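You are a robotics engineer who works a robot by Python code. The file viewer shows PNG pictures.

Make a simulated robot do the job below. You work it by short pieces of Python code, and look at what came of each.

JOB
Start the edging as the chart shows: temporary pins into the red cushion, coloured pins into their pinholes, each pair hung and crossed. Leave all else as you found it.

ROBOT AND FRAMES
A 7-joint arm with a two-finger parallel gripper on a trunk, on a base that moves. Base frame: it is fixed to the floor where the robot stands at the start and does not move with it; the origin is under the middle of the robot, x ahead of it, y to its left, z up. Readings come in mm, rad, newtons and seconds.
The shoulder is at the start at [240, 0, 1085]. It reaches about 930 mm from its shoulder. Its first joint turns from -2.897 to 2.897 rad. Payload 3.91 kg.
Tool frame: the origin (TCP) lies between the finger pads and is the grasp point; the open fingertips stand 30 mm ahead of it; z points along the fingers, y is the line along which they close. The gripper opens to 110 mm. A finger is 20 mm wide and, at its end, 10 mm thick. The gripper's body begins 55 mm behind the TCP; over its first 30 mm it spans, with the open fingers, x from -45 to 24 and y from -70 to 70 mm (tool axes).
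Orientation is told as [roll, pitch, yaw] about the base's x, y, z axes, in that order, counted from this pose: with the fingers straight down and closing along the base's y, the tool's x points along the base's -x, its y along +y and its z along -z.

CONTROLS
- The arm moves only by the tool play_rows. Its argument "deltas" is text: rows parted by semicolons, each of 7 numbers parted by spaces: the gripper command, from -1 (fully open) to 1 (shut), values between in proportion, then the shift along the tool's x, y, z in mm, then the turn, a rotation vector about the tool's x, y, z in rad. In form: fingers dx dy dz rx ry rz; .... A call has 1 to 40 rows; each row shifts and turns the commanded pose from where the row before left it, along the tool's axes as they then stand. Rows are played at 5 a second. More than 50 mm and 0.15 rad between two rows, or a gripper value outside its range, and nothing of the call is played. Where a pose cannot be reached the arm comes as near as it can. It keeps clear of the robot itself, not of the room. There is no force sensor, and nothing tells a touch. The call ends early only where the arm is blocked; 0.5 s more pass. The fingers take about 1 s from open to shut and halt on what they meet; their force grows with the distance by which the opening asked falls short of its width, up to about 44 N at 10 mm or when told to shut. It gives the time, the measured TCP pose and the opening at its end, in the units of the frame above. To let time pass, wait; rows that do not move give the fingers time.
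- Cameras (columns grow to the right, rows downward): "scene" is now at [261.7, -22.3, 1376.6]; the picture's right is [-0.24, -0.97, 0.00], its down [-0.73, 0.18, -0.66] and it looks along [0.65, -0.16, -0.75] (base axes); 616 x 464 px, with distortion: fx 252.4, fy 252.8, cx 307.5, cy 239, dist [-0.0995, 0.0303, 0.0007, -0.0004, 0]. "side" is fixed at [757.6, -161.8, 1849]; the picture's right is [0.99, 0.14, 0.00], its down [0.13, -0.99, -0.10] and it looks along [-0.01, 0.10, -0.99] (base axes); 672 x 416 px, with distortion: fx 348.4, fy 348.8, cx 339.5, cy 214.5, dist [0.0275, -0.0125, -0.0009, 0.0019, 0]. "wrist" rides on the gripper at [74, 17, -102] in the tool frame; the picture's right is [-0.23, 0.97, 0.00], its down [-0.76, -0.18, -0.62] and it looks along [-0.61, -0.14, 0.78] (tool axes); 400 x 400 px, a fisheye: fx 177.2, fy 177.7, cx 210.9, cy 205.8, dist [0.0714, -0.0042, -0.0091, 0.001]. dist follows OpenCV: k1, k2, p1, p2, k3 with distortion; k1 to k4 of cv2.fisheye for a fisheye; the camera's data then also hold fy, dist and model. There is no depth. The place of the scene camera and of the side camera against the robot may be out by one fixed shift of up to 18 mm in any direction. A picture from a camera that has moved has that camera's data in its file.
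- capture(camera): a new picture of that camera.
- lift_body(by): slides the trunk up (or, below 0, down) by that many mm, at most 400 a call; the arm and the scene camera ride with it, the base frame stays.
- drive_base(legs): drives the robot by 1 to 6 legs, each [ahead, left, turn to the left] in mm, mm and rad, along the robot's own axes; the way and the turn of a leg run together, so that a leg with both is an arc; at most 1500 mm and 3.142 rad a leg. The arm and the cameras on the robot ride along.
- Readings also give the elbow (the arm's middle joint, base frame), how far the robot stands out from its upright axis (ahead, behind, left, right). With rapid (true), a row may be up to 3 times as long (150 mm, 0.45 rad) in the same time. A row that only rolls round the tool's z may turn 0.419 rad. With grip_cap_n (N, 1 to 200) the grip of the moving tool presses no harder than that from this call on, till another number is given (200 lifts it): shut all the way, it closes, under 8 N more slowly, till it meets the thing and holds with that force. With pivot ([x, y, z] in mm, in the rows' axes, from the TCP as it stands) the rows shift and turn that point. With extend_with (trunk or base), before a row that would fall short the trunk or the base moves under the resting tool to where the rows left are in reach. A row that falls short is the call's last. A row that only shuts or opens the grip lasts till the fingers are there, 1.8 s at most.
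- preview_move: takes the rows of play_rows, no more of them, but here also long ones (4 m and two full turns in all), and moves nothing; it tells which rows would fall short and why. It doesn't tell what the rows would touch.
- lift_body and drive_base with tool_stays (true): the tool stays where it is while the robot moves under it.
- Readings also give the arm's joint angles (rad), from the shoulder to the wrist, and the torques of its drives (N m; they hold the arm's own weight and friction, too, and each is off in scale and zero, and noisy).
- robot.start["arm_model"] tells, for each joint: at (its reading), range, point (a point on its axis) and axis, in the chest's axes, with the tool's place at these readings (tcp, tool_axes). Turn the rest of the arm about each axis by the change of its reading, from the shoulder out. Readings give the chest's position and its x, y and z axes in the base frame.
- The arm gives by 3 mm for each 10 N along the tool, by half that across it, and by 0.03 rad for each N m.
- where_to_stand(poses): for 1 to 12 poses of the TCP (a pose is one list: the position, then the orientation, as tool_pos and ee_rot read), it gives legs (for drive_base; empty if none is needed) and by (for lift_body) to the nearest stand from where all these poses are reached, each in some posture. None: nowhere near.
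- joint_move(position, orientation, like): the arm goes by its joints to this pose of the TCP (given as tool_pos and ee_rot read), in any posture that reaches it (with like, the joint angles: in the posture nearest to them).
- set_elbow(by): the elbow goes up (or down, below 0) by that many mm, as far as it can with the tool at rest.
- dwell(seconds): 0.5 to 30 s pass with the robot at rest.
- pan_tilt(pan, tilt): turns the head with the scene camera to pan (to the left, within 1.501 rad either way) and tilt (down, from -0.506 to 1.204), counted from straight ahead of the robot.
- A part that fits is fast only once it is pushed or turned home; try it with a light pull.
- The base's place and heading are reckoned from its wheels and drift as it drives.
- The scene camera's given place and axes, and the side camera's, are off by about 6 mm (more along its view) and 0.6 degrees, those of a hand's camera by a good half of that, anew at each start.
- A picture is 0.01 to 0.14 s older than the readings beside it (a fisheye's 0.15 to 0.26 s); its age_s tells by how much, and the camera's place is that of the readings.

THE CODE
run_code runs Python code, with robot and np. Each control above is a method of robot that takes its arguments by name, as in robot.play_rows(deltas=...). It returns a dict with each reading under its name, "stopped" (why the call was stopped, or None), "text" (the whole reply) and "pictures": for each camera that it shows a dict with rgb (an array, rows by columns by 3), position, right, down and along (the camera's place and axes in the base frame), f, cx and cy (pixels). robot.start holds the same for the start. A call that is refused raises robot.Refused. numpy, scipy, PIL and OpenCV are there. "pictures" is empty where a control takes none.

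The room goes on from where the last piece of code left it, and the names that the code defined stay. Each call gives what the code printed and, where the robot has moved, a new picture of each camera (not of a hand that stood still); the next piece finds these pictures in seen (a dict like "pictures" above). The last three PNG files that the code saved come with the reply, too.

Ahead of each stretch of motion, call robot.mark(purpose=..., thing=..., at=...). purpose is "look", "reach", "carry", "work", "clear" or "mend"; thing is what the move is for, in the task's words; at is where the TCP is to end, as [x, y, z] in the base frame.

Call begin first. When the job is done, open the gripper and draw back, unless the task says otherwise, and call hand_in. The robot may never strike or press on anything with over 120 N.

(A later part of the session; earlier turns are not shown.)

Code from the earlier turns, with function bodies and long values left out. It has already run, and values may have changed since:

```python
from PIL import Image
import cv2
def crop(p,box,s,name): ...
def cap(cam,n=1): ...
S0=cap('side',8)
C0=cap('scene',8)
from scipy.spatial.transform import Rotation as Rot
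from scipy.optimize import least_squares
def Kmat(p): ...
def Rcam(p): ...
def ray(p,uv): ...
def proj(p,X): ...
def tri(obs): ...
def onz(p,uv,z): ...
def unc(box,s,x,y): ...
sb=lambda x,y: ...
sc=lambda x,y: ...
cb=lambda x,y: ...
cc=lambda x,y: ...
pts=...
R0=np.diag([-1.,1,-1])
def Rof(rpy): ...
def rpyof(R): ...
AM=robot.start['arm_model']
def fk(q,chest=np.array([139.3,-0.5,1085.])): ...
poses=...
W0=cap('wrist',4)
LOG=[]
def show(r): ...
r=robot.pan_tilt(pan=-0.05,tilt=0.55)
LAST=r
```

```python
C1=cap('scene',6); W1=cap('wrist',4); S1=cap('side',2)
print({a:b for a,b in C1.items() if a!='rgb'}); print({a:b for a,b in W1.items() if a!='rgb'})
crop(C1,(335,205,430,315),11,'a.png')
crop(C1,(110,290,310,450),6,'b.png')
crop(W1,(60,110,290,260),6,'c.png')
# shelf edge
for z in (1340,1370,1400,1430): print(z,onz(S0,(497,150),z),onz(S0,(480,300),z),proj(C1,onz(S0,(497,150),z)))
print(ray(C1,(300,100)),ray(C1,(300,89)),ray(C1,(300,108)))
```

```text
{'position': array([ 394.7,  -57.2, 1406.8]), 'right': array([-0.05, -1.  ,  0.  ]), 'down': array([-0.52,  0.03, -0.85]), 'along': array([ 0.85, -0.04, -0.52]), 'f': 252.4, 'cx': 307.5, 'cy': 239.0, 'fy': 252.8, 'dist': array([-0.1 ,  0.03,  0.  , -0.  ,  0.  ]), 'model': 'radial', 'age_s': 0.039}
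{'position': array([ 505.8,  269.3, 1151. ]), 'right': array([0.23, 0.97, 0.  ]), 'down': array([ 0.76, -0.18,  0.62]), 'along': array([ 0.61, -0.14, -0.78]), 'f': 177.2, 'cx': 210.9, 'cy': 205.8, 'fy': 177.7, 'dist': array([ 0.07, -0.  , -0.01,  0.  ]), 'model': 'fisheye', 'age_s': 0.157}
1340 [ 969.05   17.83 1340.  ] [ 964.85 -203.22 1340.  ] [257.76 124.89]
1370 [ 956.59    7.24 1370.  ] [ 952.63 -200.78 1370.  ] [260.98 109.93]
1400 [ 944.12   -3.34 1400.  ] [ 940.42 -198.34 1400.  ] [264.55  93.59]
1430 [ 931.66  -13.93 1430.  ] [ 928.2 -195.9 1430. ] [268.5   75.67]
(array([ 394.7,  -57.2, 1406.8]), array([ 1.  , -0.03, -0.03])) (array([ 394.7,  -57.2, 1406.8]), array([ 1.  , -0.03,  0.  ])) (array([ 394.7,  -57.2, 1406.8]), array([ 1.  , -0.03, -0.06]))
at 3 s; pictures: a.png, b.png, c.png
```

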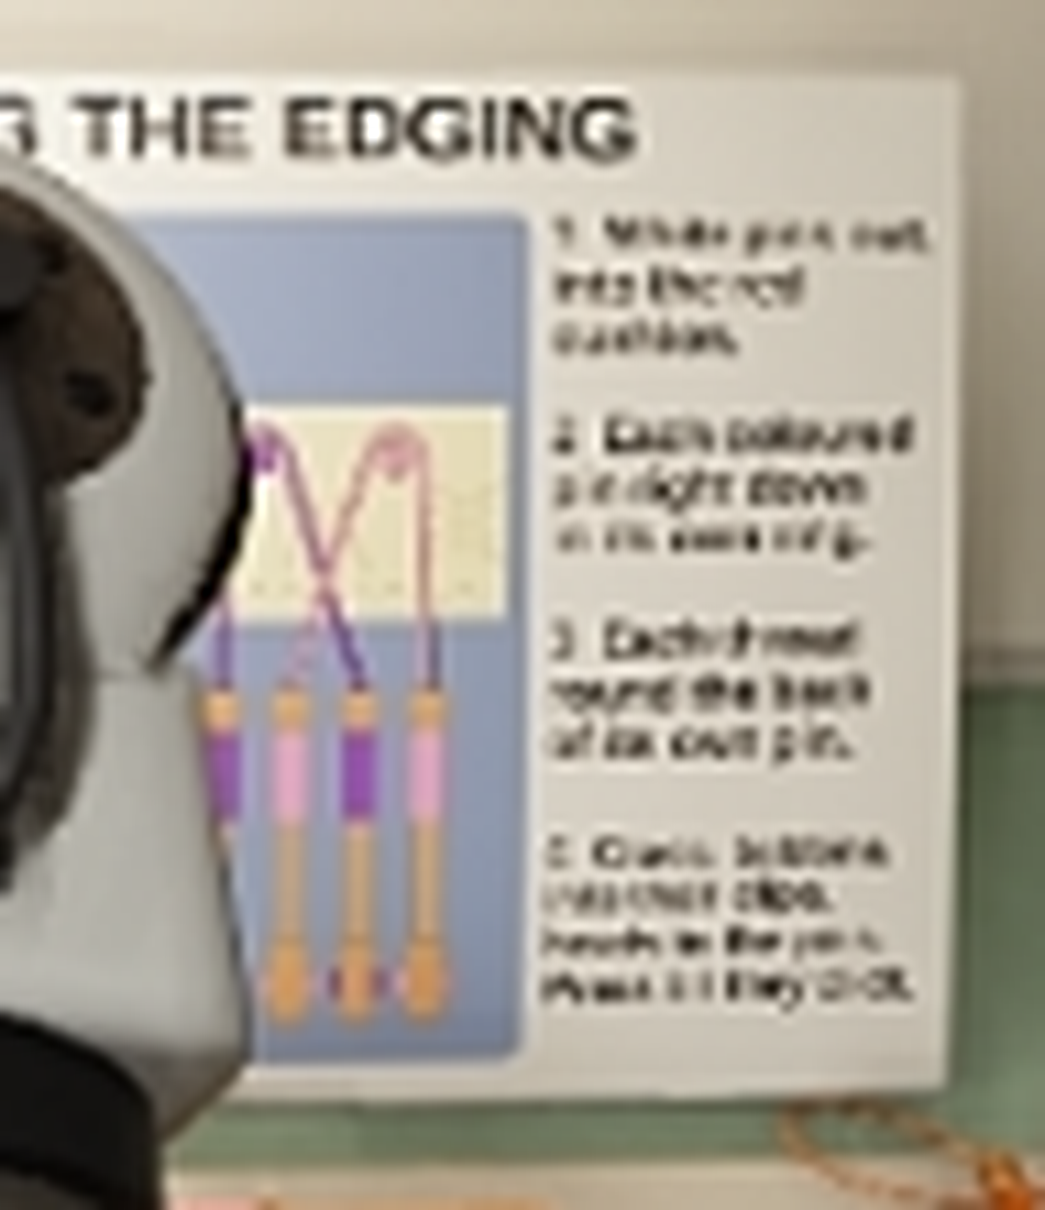

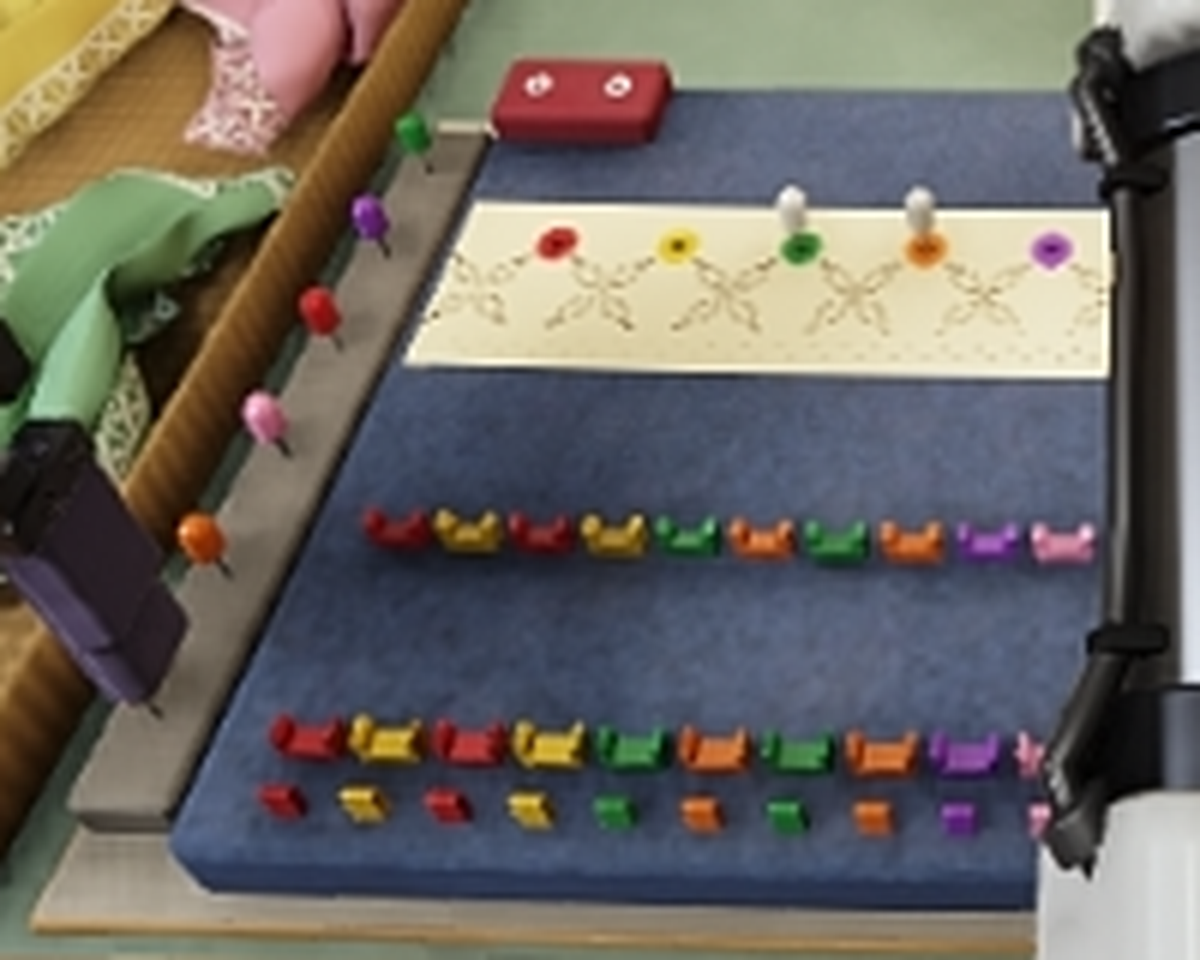

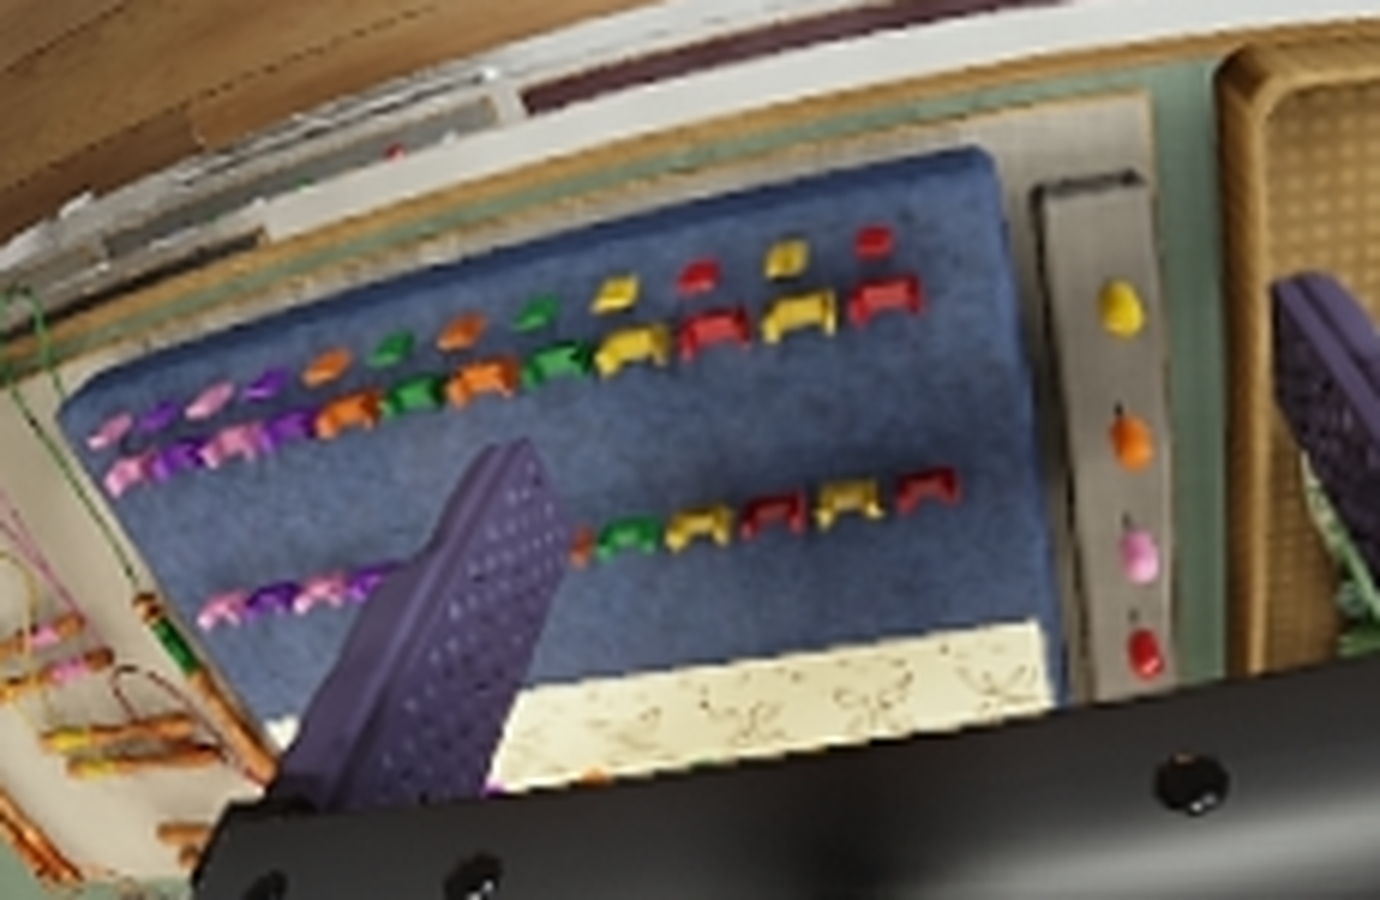

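```python
c1=lambda x,y:unc((110,290),6,x,y); w1=lambda x,y:unc((60,110),6,x,y); w0=lambda x,y:unc((0,0),3,x,y)
chk={'pin y':[(S0,sb(328,99)),(C0,cb(92,857)),(W1,w1(1121,309)),(W0,w0(690,632))],
'pin o':[(S0,sb(411,115)),(C1,c1(202,539)),(W1,w1(1133,443)),(W0,w0(697,676))],
'pin pk':[(S0,sb(494,128)),(C1,c1(265,417)),(W1,w1(1139,557))],
'pin r':[(S0,sb(577,143)),(C1,c1(319,310)),(W1,w1(1145,652))],
'paper':[(S0,sb(538,212)),(C1,c1(404,364)),(W1,w1(1037,620))],
'stop4':[(S0,sb(223,343)),(C1,c1(530,808)),(W1,w1(616,293)),(W0,w0(485,625))],
'white1':[(S0,sb(602,474)),(C1,c1(791,207)),(C0,cb(744,283))],
'white2':[(S0,sb(585,570)),(C1,c1(920,208))],
'ring r':[(S0,sb(630,303)),(C1,c1(557,243))]}
for k,o in chk.items():
    print(k,'side+scene',tri(o[:2]),'all',tri(o), 'wrist@z',[onz(p,uv,tri(o[:2])[0][2]) for p,uv in o[2:]])

CMD={'p':np.array(LAST['tool_pos'],float),'R':Rof([0,0,0.]),'g':-1.}
CMD['R']=Rof(LAST['ee_rot'])
def gcmd(w): return float(np.clip(1-2*w/110.,-1,1))
def mkrows(path,start=None):
    p=(start or CMD)['p'].copy();R=(start or CMD)['R'].copy();rows=[]
    for q,Q,g in path:
        d=np.round(R.T@(q-p),3); rv=np.round(Rot.from_matrix(R.T@Q).as_rotvec(),5)
        rows.append('%.4f %.3f %.3f %.3f %.5f %.5f %.5f'%(g,*d,*rv))
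        p=p+R@d;R=R@Rot.from_rotvec(rv).as_matrix()
    return rows,p,R
def plan(wps,v=40.,w=0.14,blend=25.,acc=14.,start=None):
    """wps: list of (pos, rpy or None, width or None[, speed]); rounded corners, eased ends"""
    st=start or CMD
    P=[st['p']];Rs=[st['R']];G=[st['g']];V=[v]
    for wp in wps:
        P.append(np.array(wp[0],float));Rs.append(Rs[-1] if wp[1] is None else (Rof(wp[1]) if np.ndim(wp[1])==1 else wp[1]))
        G.append(G[-1] if wp[2] is None else gcmd(wp[2]));V.append(wp[3] if len(wp)>3 else v)
    n=len(P)-1;P=np.array(P);L=np.linalg.norm(np.diff(P,axis=0),axis=1)
    RV=[Rot.from_matrix(Rs[i].T@Rs[i+1]).as_rotvec() for i in range(n)]
    def pos(u):
        i=min(int(u),n-1);f=u-i;q=P[i]+f*(P[i+1]-P[i])
        for j in (i,i+1):
            if 0<j<n and L[j-1]>1e-6 and L[j]>1e-6:
                b=min(blend,.45*L[j-1],.45*L[j]);s=(u-j)*(L[j] if u>=j else L[j-1])
                if abs(s)<b:
                    t=(s+b)/(2*b);a=P[j]-(P[j]-P[j-1])/L[j-1]*b;c=P[j]+(P[j+1]-P[j])/L[j]*b
                    q=(1-t)**2*a+2*t*(1-t)*P[j]+t*t*c
        return q
    def ori(u):
        i=min(int(u),n-1);return Rs[i]@Rot.from_rotvec(RV[i]*(u-i)).as_matrix()
    def gr(u):
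        i=min(int(u),n-1);return G[i]+(G[i+1]-G[i])*(u-i)
    M=200;us=np.linspace(0,n,n*M+1);Q=np.array([pos(u) for u in us]);ds=np.linalg.norm(np.diff(Q,axis=0),axis=1)
    seg=np.minimum((us[:-1]+1e-9).astype(int),n-1)
    da=np.array([np.linalg.norm(RV[i])/M for i in seg]);vm=np.array([V[i+1] for i in seg],float)
    de=np.maximum(np.maximum(ds,da/w*vm),1e-6)
    sp=np.r_[0.,np.minimum(vm[:-1],vm[1:]),0.]
    for i in range(1,len(sp)): sp[i]=min(sp[i],np.sqrt(sp[i-1]**2+2*acc*de[i-1]))
    for i in range(len(sp)-2,-1,-1): sp[i]=min(sp[i],np.sqrt(sp[i+1]**2+2*acc*de[i]))
    T=np.r_[0,np.cumsum(2*de/np.maximum(sp[:-1]+sp[1:],1e-6))];N=max(1,int(np.ceil(T[-1]-1e-6)))
    uu=np.interp(np.linspace(0,T[-1],N+1)[1:],T,us)
    return [(pos(u),ori(u),gr(u)) for u in uu]
def play(path,**kw):
    global LAST
    for i in range(0,len(path),40):
        rows,p,R=mkrows(path[i:i+40])
        r=robot.play_rows(deltas='; '.join(rows),**kw); LAST=r
        CMD.update(p=p,R=R,g=path[i:i+40][-1][2])
        e=np.array(r['tool_pos'])-p; er=Rot.from_matrix(Rof(r['ee_rot'])@R.T).as_rotvec()
        print('t',r['time'],'rows',len(rows),'cmd',p,'err',e,'rot err(mrad)',er*1000,'grip',r['grip_width'],'q',r['joint angles'],'tau',r['joint torques'],'stop',r['stopped'])
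        LOG.append((dict(CMD),{k:v for k,v in r.items() if k!='pictures'}))
        if r['stopped']: print(r['text']); raise RuntimeError('stopped')
    return r
def prev(path):
    idx=np.unique(np.linspace(0,len(path)-1,min(40,len(path))).round().astype(int))
    print(robot.preview_move(deltas='; '.join(mkrows([path[i] for i in idx])[0]))['text'])
def go(wps,play_kw={},**kw): return play(plan(wps,**kw),**play_kw)
def grip(w,n=1,**kw): return play([(CMD['p'].copy(),CMD['R'].copy(),gcmd(w))]*n,**kw)
pa=plan([([838,93,975],[0,0,0],34)]);print(len(pa));prev(pa)
```

```text
pin y side+scene (array([651.9 , 299.52, 862.68]), [1.5, 1.5]) all (array([651.47, 303.96, 852.59]), [2.0, 6.6, 1.4, 5.4]) wrist@z [array([645.66, 301.64, 862.68]), array([636.06, 306.07, 862.68])]
pin o side+scene (array([701.87, 296.12, 862.84]), [1.8, 1.8]) all (array([702.86, 302.83, 847.75]), [3.1, 6.6, 1.4, 5.0]) wrist@z [array([692.78, 299.85, 862.84]), array([680.61, 304.33, 862.84])]
pin pk side+scene (array([751.31, 293.78, 864.35]), [2.1, 2.1]) all (array([751.95, 298.42, 854.23]), [2.4, 5.3, 4.5]) wrist@z [array([738.  , 297.04, 864.35])]
pin r side+scene (array([800.47, 291.01, 865.93]), [1.6, 1.6]) all (array([802.16, 296.87, 852.79]), [2.3, 6.6, 5.7]) wrist@z [array([781.5 , 295.08, 865.93])]
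paper side+scene (array([783.61, 252.33, 851.99]), [1.8, 1.8]) all (array([784.91, 257.01, 840.76]), [2.2, 5.6, 4.6]) wrist@z [array([768.94, 257.68, 851.99])]
stop4 side+scene (array([611.33, 146.61, 858.89]), [1.7, 1.7]) all (array([612.13, 151.75, 844.59]), [3.3, 5.0, 1.0, 3.2]) wrist@z [array([607.18, 156.21, 858.89]), array([599.2 , 162.74, 858.89])]
white1 side+scene (array([838.16,  93.33, 881.19]), [1.7, 1.7]) all (array([837.86,  92.46, 882.34]), [2.2, 1.3, 1.2]) wrist@z [array([839.57,  91.59, 881.19])]
white2 side+scene (array([835.42,  37.22, 881.49]), [1.8, 1.8]) all (array([835.42,  37.22, 881.49]), [1.8, 1.8]) wrist@z []
ring r side+scene (array([844.11, 204.21, 853.32]), [1.8, 1.8]) all (array([844.11, 204.21, 853.32]), [1.8, 1.8]) wrist@z []
11
every row is in reach
at 3 s; pictures: scene, wrist, side
```

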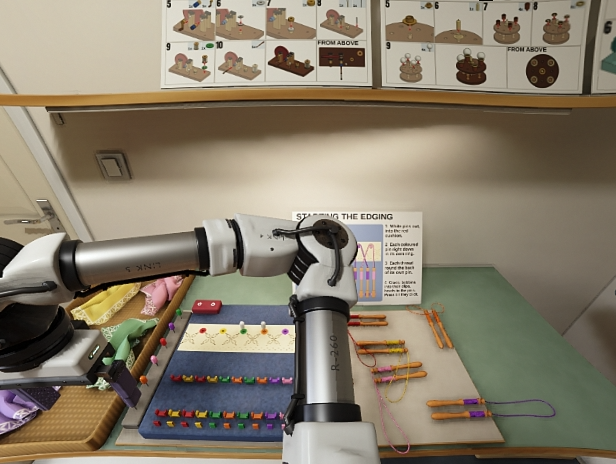

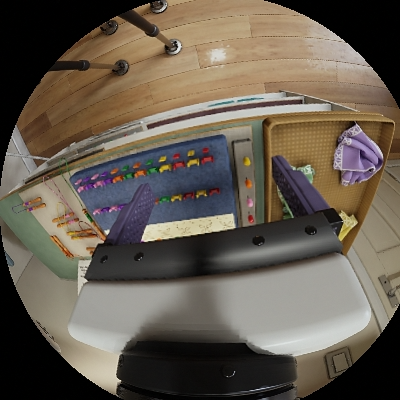

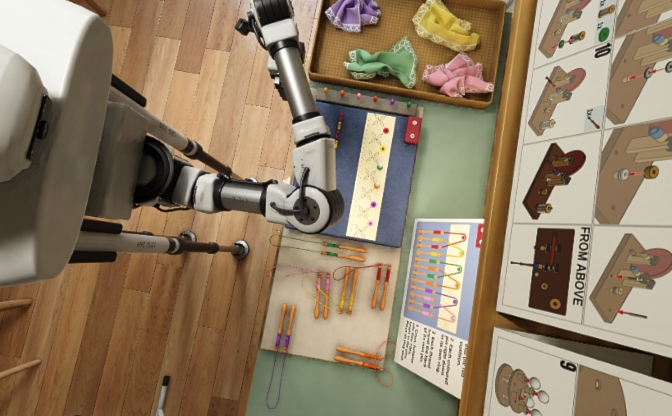

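```python
YAW=-0.05
VIEWS={'W0':W0,'W1':W1}
def wv(name,n=3):
    p=cap('wrist',n); p['cmd']=(CMD['p'].copy(),CMD['R'].copy()); p['tool']=(np.array(LAST['tool_pos']),Rof(LAST['ee_rot'])); p['w']=LAST['grip_width']; p['q']=LAST['joint angles']; p['chest']=LAST['chest position']
    VIEWS[name]=p; return p
W0['tool']=(np.array(robot.start['tool_pos']),Rof(robot.start['ee_rot']));W0['w']=109.9
W1['tool']=(np.array(LAST['tool_pos']),Rof(LAST['ee_rot']));W1['w']=109.9
robot.mark(purpose='reach',thing='white temporary pin in the green ring',at=[838,98,890])
go([([836,98,955],[0,0,YAW],34)])
p=wv('a1'); crop(p,(60,40,360,260),4.5,'a.png')
```

```text
t 5.7 rows 11 cmd [836.  98. 955.] err [1.6 0.4 2.8] rot err(mrad) [-0.05 -1.    5.  ] grip 39.2 q [0.586, 1.669, -1.45, 1.77, -1.452, 1.669, -1.904] tau [0.29, 14.91, 9.78, -1.14, -0.01, -0.03, -0.06] stop None
at 6 s; pictures: scene, wrist, side, a.png
```

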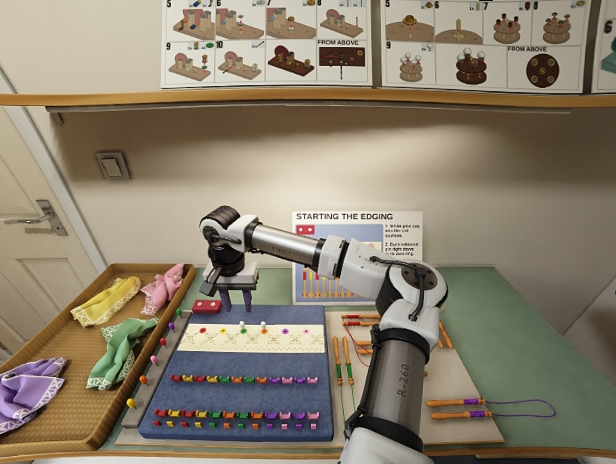

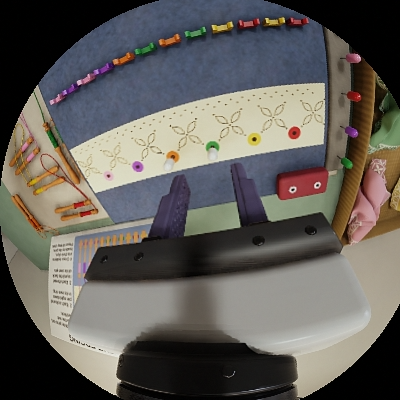

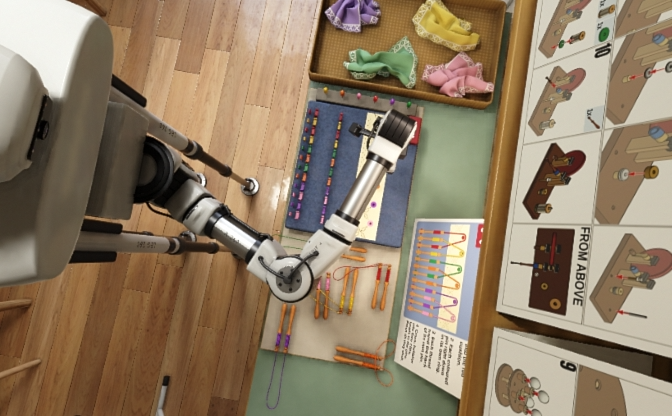

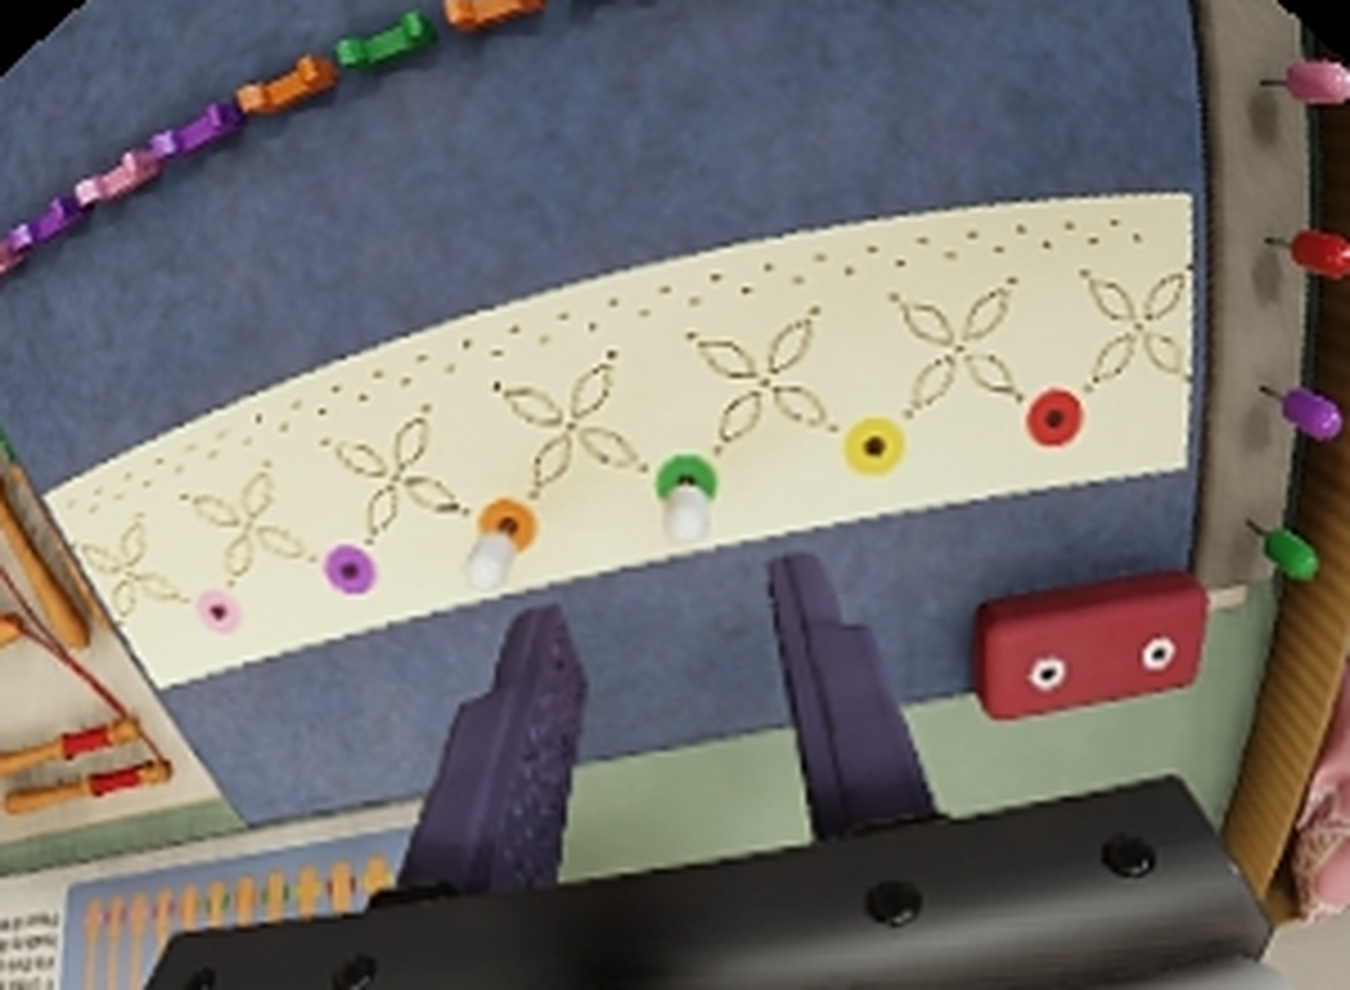

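```python
r=robot.capture(camera='wrist'); print({k:v for k,v in r.items() if k!='pictures'})
print({a:b for a,b in VIEWS['a1'].items() if a!='rgb'})
C2=cap('scene',6)
crop(VIEWS['a1'],(150,130,280,250),10,'a.png')
crop(W1,(100,140,340,260),6,'b.png')
crop(C2,(120,270,350,450),6,'c.png')
```

```text
{'stopped': None, 'text': 'taken', 'taken': ''}
{'position': array([ 763.9,  118.9, 1059.9]), 'right': array([ 0.27,  0.96, -0.  ]), 'down': array([ 0.75, -0.21,  0.63]), 'along': array([ 0.6 , -0.17, -0.78]), 'f': 177.2, 'cx': 210.9, 'cy': 205.8, 'fy': 177.7, 'dist': array([ 0.07, -0.  , -0.01,  0.  ]), 'model': 'fisheye', 'age_s': 0.171, 'cmd': (array([836.,  98., 955.]), array([[-1.  ,  0.05, -0.  ],
       [ 0.05,  1.  ,  0.  ],
       [ 0.  ,  0.  , -1.  ]])), 'tool': (array([837.6,  98.4, 957.8]), array([[-1.  ,  0.04,  0.  ],
       [ 0.04,  1.  , -0.  ],
       [-0.  ,  0.  , -1.  ]])), 'w': 39.2, 'q': [0.586, 1.669, -1.45, 1.77, -1.452, 1.669, -1.904], 'chest': [254.2, -51.4, 1083.3]}
at 6 s; pictures: a.png, b.png, c.png
```

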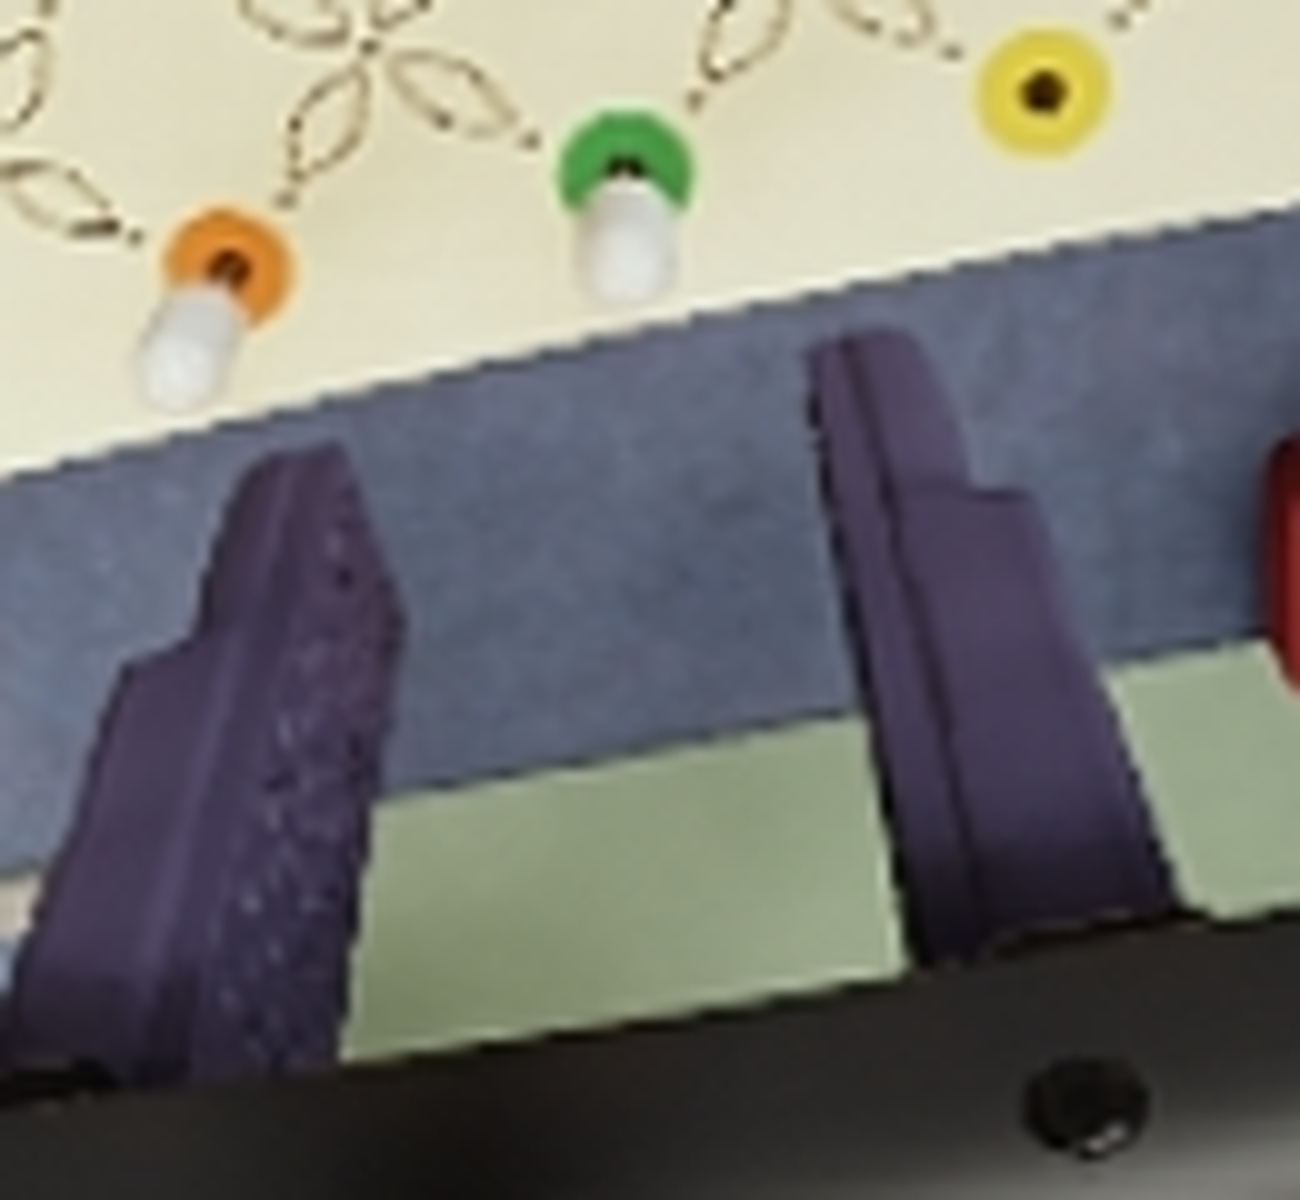

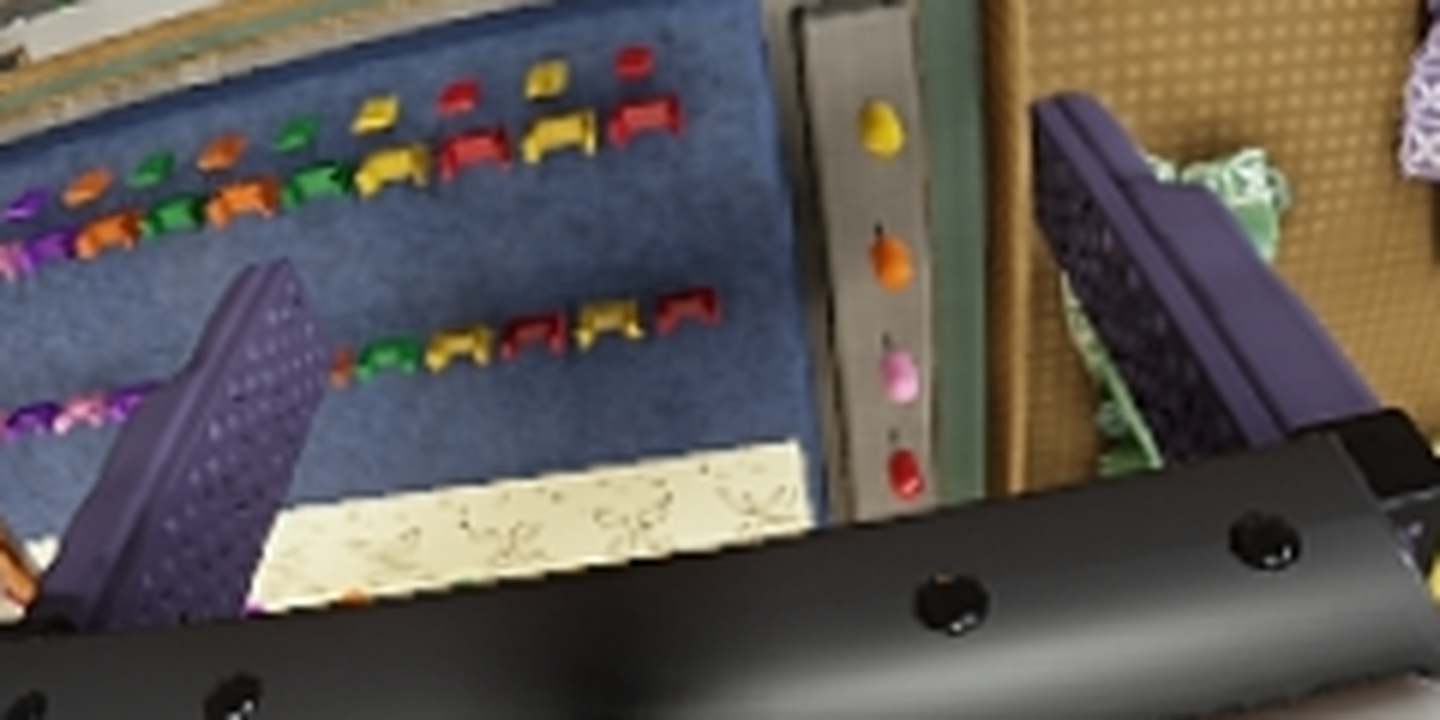

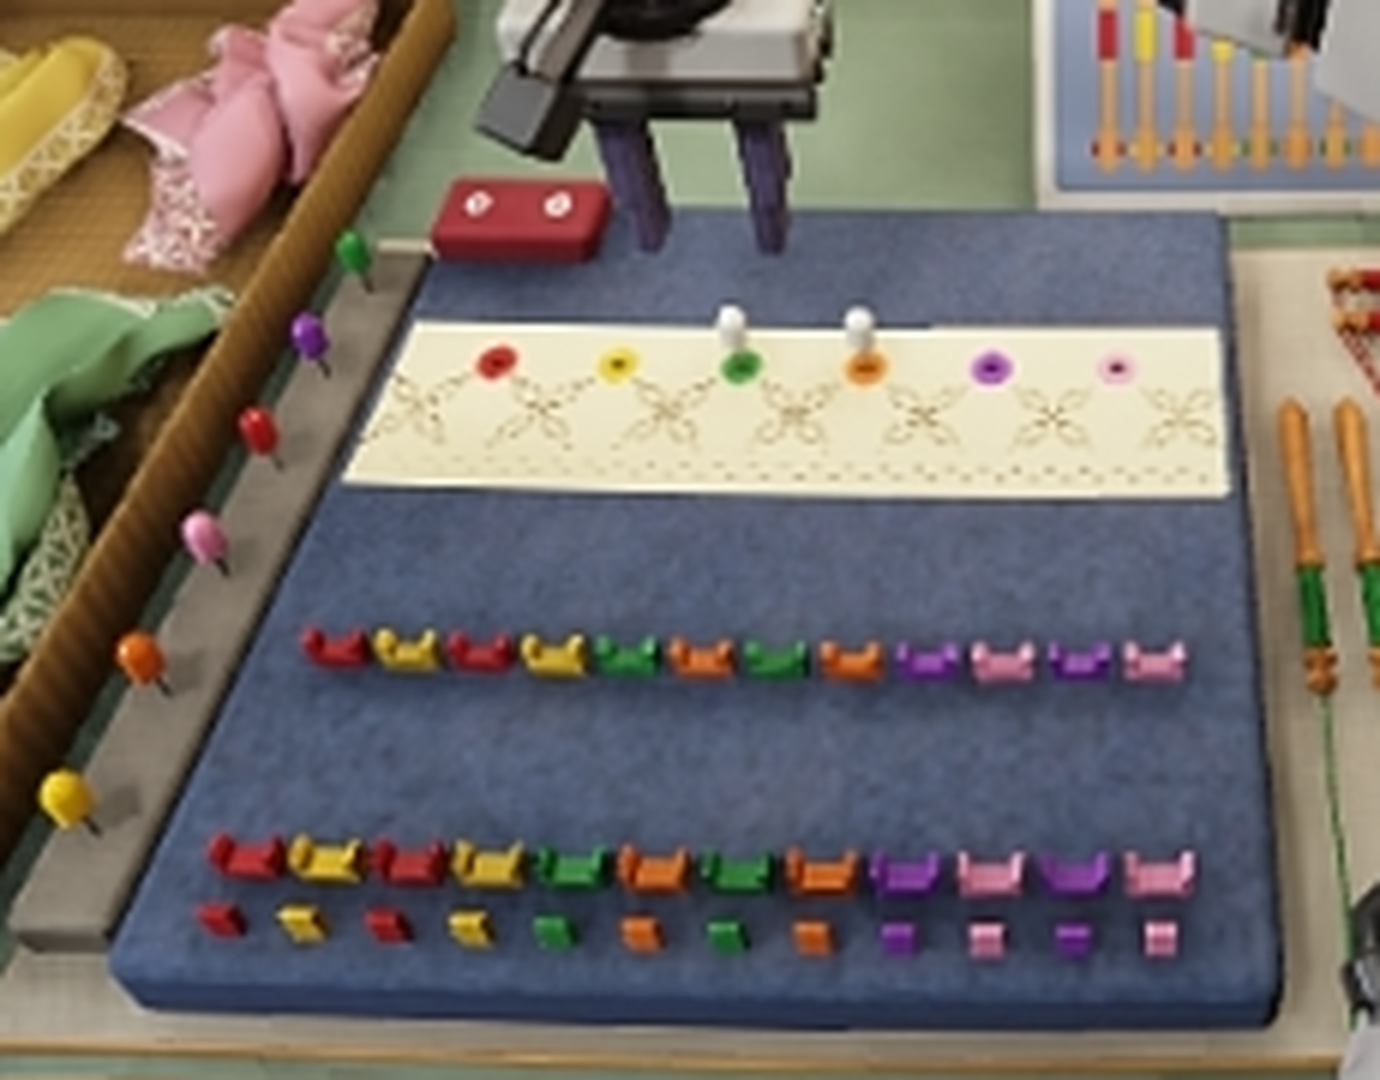

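```python
a1=VIEWS['a1']
Rt=a1['tool'][1];print(Rt.T@(a1['position']-a1['tool'][0]),Rt.T@Rcam(a1))
print(robot.start['pictures']['wrist']['position'],W0['position'],W1['position'])
HE_R=np.mean([v['tool'][1].T@Rcam(v) for v in (W0,W1,a1)],0);u,s,vt=np.linalg.svd(HE_R);HE_R=u@vt
HE_t=np.array([74.,17,-102])
A1=lambda x,y:unc((60,40),4.5,x,y); A1b=lambda x,y:unc((150,130),10,x,y); w1b=lambda x,y:unc((100,140),6,x,y); c2=lambda x,y:unc((120,270),6,x,y)
OBS=[]  # (view, point, uv, sigma)
def ob(v,f,d,s=.4):
    for k,xy in d.items(): OBS.append((v,k,np.array(f(*xy)),s))
ob('a1',A1,{'R0':(1054,418),'R1':(874,446),'R2':(686,484),'R3':(507,526),'R4':(349,570),'R5':(218,611),'K0':(1158,653),'K1':(1047,673),'PC0':(1190,194),'PC1':(1186,466),'PC2':(44,497),'PC3':(161,688),
 'F0':(1138,326),'F1':(959,349),'F2':(765,383),'F3':(571,427),'F4':(394,477),'F5':(246,527),'H2':(1319,81),'H3':(1322,253),'H4':(1311,413),'H5':(1290,554),'W0':(686,514),'W1':(491,560),'B2':(1262,83),'B3':(1267,241),'B4':(1261,390),'B5':(1249,523)},.3)
ob('C2',c2,{'R0':(496,362),'R1':(618,364),'R2':(741,366),'R3':(866,368),'R4':(991,368),'R5':(1117,368),'K0':(478,203),'K1':(558,204),'PC0':(342,483),'PC1':(416,322),'PC2':(1229,495),'PC3':(1217,329),
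 'F1':(541,407),'F2':(668,410),'F3':(795,413),'F4':(923,415),'F5':(1052,417),'H0':(67,798),'H1':(140,657),'H2':(204,537),'H3':(258,431),'H4':(309,336),'H5':(352,252),'W0':(731,326),'W1':(859,328),
 'B0':(99,832),'B1':(168,692),'B2':(227,574),'B3':(280,466),'B4':(327,374),'B5':(370,289),'S0':(220,920),'S1':(301,923),'S3':(469,928),'S5':(641,934),'S7':(813,938),'S9':(987,940),'S11':(1160,938)},.3)
ob('S0',sb,{'R0':(630,303),'R1':(614,395),'R4':(567,673),'R5':(552,767),'K0':(773,263),'K1':(762,329),'PC0':(538,212),'PC1':(680,237),'PC2':(430,828),'PC3':(578,853),'H0':(328,99),'H1':(411,115),'H2':(494,128),'H3':(577,143),'H4':(660,157),'H5':(744,171),'S1':(241,252),'S3':(223,343),'S5':(205,436),'S7':(187,528),'S9':(169,623),'S11':(151,718)},.3)
ob('W1',w1,{'H0':(1121,309),'H1':(1133,443),'H2':(1139,557),'H3':(1145,652),'PC0':(1037,620),'S0':(873,242),'S1':(786,260),'S3':(616,293),'S5':(462,331),'S7':(327,367),'S9':(209,401),'S11':(110,430),'B1':(1119,406),'B2':(1127,516),'B3':(1134,611)},.35)
ob('W0',w0,{'H0':(690,632),'H1':(697,676),'S3':(485,625),'S1':(552,613)},.6)
FOBS=[(39.2,-1,1,A1b(338,443)),(39.2,-1,-1,A1b(405,615)),(39.2,1,1,A1b(810,350)),(109.9,-1,1,w1b(288,258)),(109.9,-1,-1,w1b(333,345)),(109.9,1,1,w1b(1035,100)),(109.9,1,-1,w1b(1035,220))]
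FIX={'C2':C2,'S0':S0}
def mkcam(base,pos,R):
    c={k:base[k] for k in ('f','fy','cx','cy','dist','model','rgb')};c.update(position=pos,right=R[:,0],down=R[:,1],along=R[:,2]);return c
def rv(x): return Rot.from_rotvec(x).as_matrix()
def BA(verbose=True):
    global HE,PTS,CAMS,FA,TOOLS
    vs=sorted({o[0] for o in OBS});ps=sorted({o[1] for o in OBS})
    X0=np.array([PTS[k] if k in globals().get('PTS',{}) else tri([((FIX.get(v) or VIEWS[v]),uv) for v,kk,uv,s in OBS if kk==k])[0] for k in ps])
    by={v:[o for o in OBS if o[0]==v] for v in vs}
    idx={v:np.array([ps.index(o[1]) for o in by[v]]) for v in vs};UV={v:np.array([o[2] for o in by[v]]) for v in vs};SG={v:np.array([o[3] for o in by[v]]) for v in vs}
    def unpack(x):
        he=(HE_t+x[:3],rv(x[3:6]/1000)@HE_R);cams={};pri=[x[:3]/3.,x[3:6]/5.,[(x[6]-8.5)/2]];tools={}
        for i,v in enumerate(vs):
            d=x[7+6*i:13+6*i]
            if v in FIX:
                b=FIX[v];cams[v]=mkcam(b,b['position']+d[:3],rv(d[3:]/1000)@Rcam(b));pri+=[d[:3]/15,d[3:]/10]
            else:
                b=VIEWS[v];tp=b['tool'][0]+d[:3];tR=rv(d[3:]/1000)@b['tool'][1];tools[v]=(tp,tR)
                cams[v]=mkcam(b,tp+tR@he[0],tR@he[1]);pri+=[d[:3]/(3 if v=='W0' else .8),d[3:]/3]
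        return he,cams,x[7+6*len(vs):].reshape(-1,3),pri,tools
    def res(x,parts=False):
        he,cams,X,pri,_=unpack(x)
        rr={v:(proj(cams[v],X[idx[v]])-UV[v]) for v in vs}
        ct=mkcam(W0,he[0],he[1])
        fr=np.array([proj(ct,[sx*x[6],sy*w/2,30])-uv for w,sy,sx,uv in FOBS])
        if parts: return rr,fr
        return np.concatenate([(rr[v]/SG[v][:,None]).ravel() for v in vs]+[fr.ravel()/.5]+[np.ravel(a) for a in pri])
    x0=np.r_[np.zeros(6),8.5,np.zeros(6*len(vs)),X0.ravel()]
    s=least_squares(res,x0,loss='soft_l1',f_scale=2.,x_scale='jac',max_nfev=60)
    HE,CAMS,X,_,TOOLS=unpack(s.x);PTS=dict(zip(ps,X));FA=s.x[6]
    if verbose:
        print('HE',s.x[:7]);rr,fr=res(s.x,True);print('finger res',fr.round(1).tolist())
        for i,v in enumerate(vs): print(v,s.x[7+6*i:13+6*i],'rms',np.sqrt((rr[v]**2).mean()).round(2),'max',by[v][np.abs(rr[v]).max(1).argmax()][1],np.abs(rr[v]).max().round(2))
        for k in ps: print(k,PTS[k],end='; ')
BA()
```

```text
[  74.45   17.16 -102.17] [[-0.23 -0.76 -0.61]
 [ 0.97 -0.18 -0.14]
 [ 0.   -0.62  0.78]]
[ 390.6  321.6 1151.5] [ 390.6  321.6 1151.5] [ 505.8  269.3 1151. ]
HE [-0.29  1.76 -0.62  0.63 -2.6  -3.22  9.01]
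finger res [[0.8, -0.1], [0.1, -0.1], [-0.8, -0.2], [-0.3, -0.2], [-0.0, 1.1], [-0.3, 0.5], [0.5, -0.7]]
C2 [ 8.27  9.74 -9.55 -6.69  9.1   4.23] rms 0.1 max B3 0.31
S0 [  0.12   2.37 -11.24   0.43  -3.84  -0.71] rms 0.13 max PC1 0.46
W0 [-0.05 -2.32  2.63 -0.51 -0.54 -0.58] rms 0.25 max S3 0.45
W1 [-0.13  0.24 -0.1   0.33 -0.33 -0.16] rms 0.13 max PC0 0.32
a1 [ 0.11 -0.11 -0.01  0.62  0.15  0.3 ] rms 18.64 max F0 139.45
B0 [ 234.87 -281.56 1780.5 ]; B1 [707.15 304.13 817.36]; B2 [755.59 301.28 818.33]; B3 [805.88 299.36 818.06]; B4 [856.33 297.88 817.24]; B5 [905.32 294.89 819.67]; F0 [-1744086.58  2351709.21  1757599.83]; F1 [822.41 183.86 837.1 ]; F2 [820.68 128.68 835.92]; F3 [818.38  72.91 835.38]; F4 [815.78  16.99 835.85]; F5 [813.56 -38.88 835.36]; H0 [655.54 306.13 845.26]; H1 [705.68 304.21 845.02]; H2 [755.19 301.74 845.34]; H3 [805.37 300.33 844.44]; H4 [854.84 297.19 846.16]; H5 [904.86 295.51 845.75]; K0 [926.08 238.55 856.26]; K1 [924.33 198.52 856.44]; PC0 [787.74 260.4  833.95]; PC1 [872.47 257.35 833.71]; PC2 [ 773.4  -111.81  833.72]; PC3 [ 858.69 -114.66  833.18]; R0 [848.83 211.77 834.24]; R1 [846.28 155.66 835.06]; R2 [843.93  99.83 835.82]; R3 [841.67  44.   835.34]; R4 [839.58 -11.94 835.28]; R5 [837.61 -67.69 834.87]; S0 [617.44 235.45 844.23]; S1 [616.72 208.36 843.58]; S11 [605.66 -71.67 841.89]; S3 [614.4  152.66 843.44]; S5 [612.15  96.25 842.92]; S7 [609.84  40.49 842.81]; S9 [607.58 -15.84 842.57]; W0 [841.64 100.23 865.2 ]; W1 [840.63  44.99 862.55];
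at 6 s; pictures: none, as the robot has not moved
```

```python
OBS=[o for o in OBS if o[1] not in('B0','F0')]; del PTS; BA(False); print({k:PTS[k] for k in ('R2','R3','W0','W1','K0','K1')})
YAW=-0.040
off=np.array(LAST['tool_pos'])-CMD['p']
tgt=np.array([843.6,99.9,884])
go([(tgt-off+[0,0,35],[0,0,YAW-0.005],28),(tgt-off,None,26,20)])
p=wv('a2'); crop(p,(40,20,380,260),4,'a.png'); crop(p,(160,140,270,240),10,'b.png')
```

```text
{'R2': array([843.93,  99.83, 835.82]), 'R3': array([841.67,  44.  , 835.34]), 'W0': array([841.64, 100.23, 865.2 ]), 'W1': array([840.63,  44.99, 862.55]), 'K0': array([926.08, 238.55, 856.26]), 'K1': array([924.33, 198.52, 856.44])}
t 7.2 rows 5 cmd [842.   99.5 881.2] err [-0.1  2.3  1.1] rot err(mrad) [-0.05 -1.   -0.  ] grip 27.0 q [0.581, 1.58, -1.569, 1.772, -1.564, 1.571, -1.906] tau [-0.26, 15.11, 9.82, -0.43, 0.03, 0.0, -0.05] stop None
at 7 s; pictures: scene, wrist, side, a.png, b.png
```

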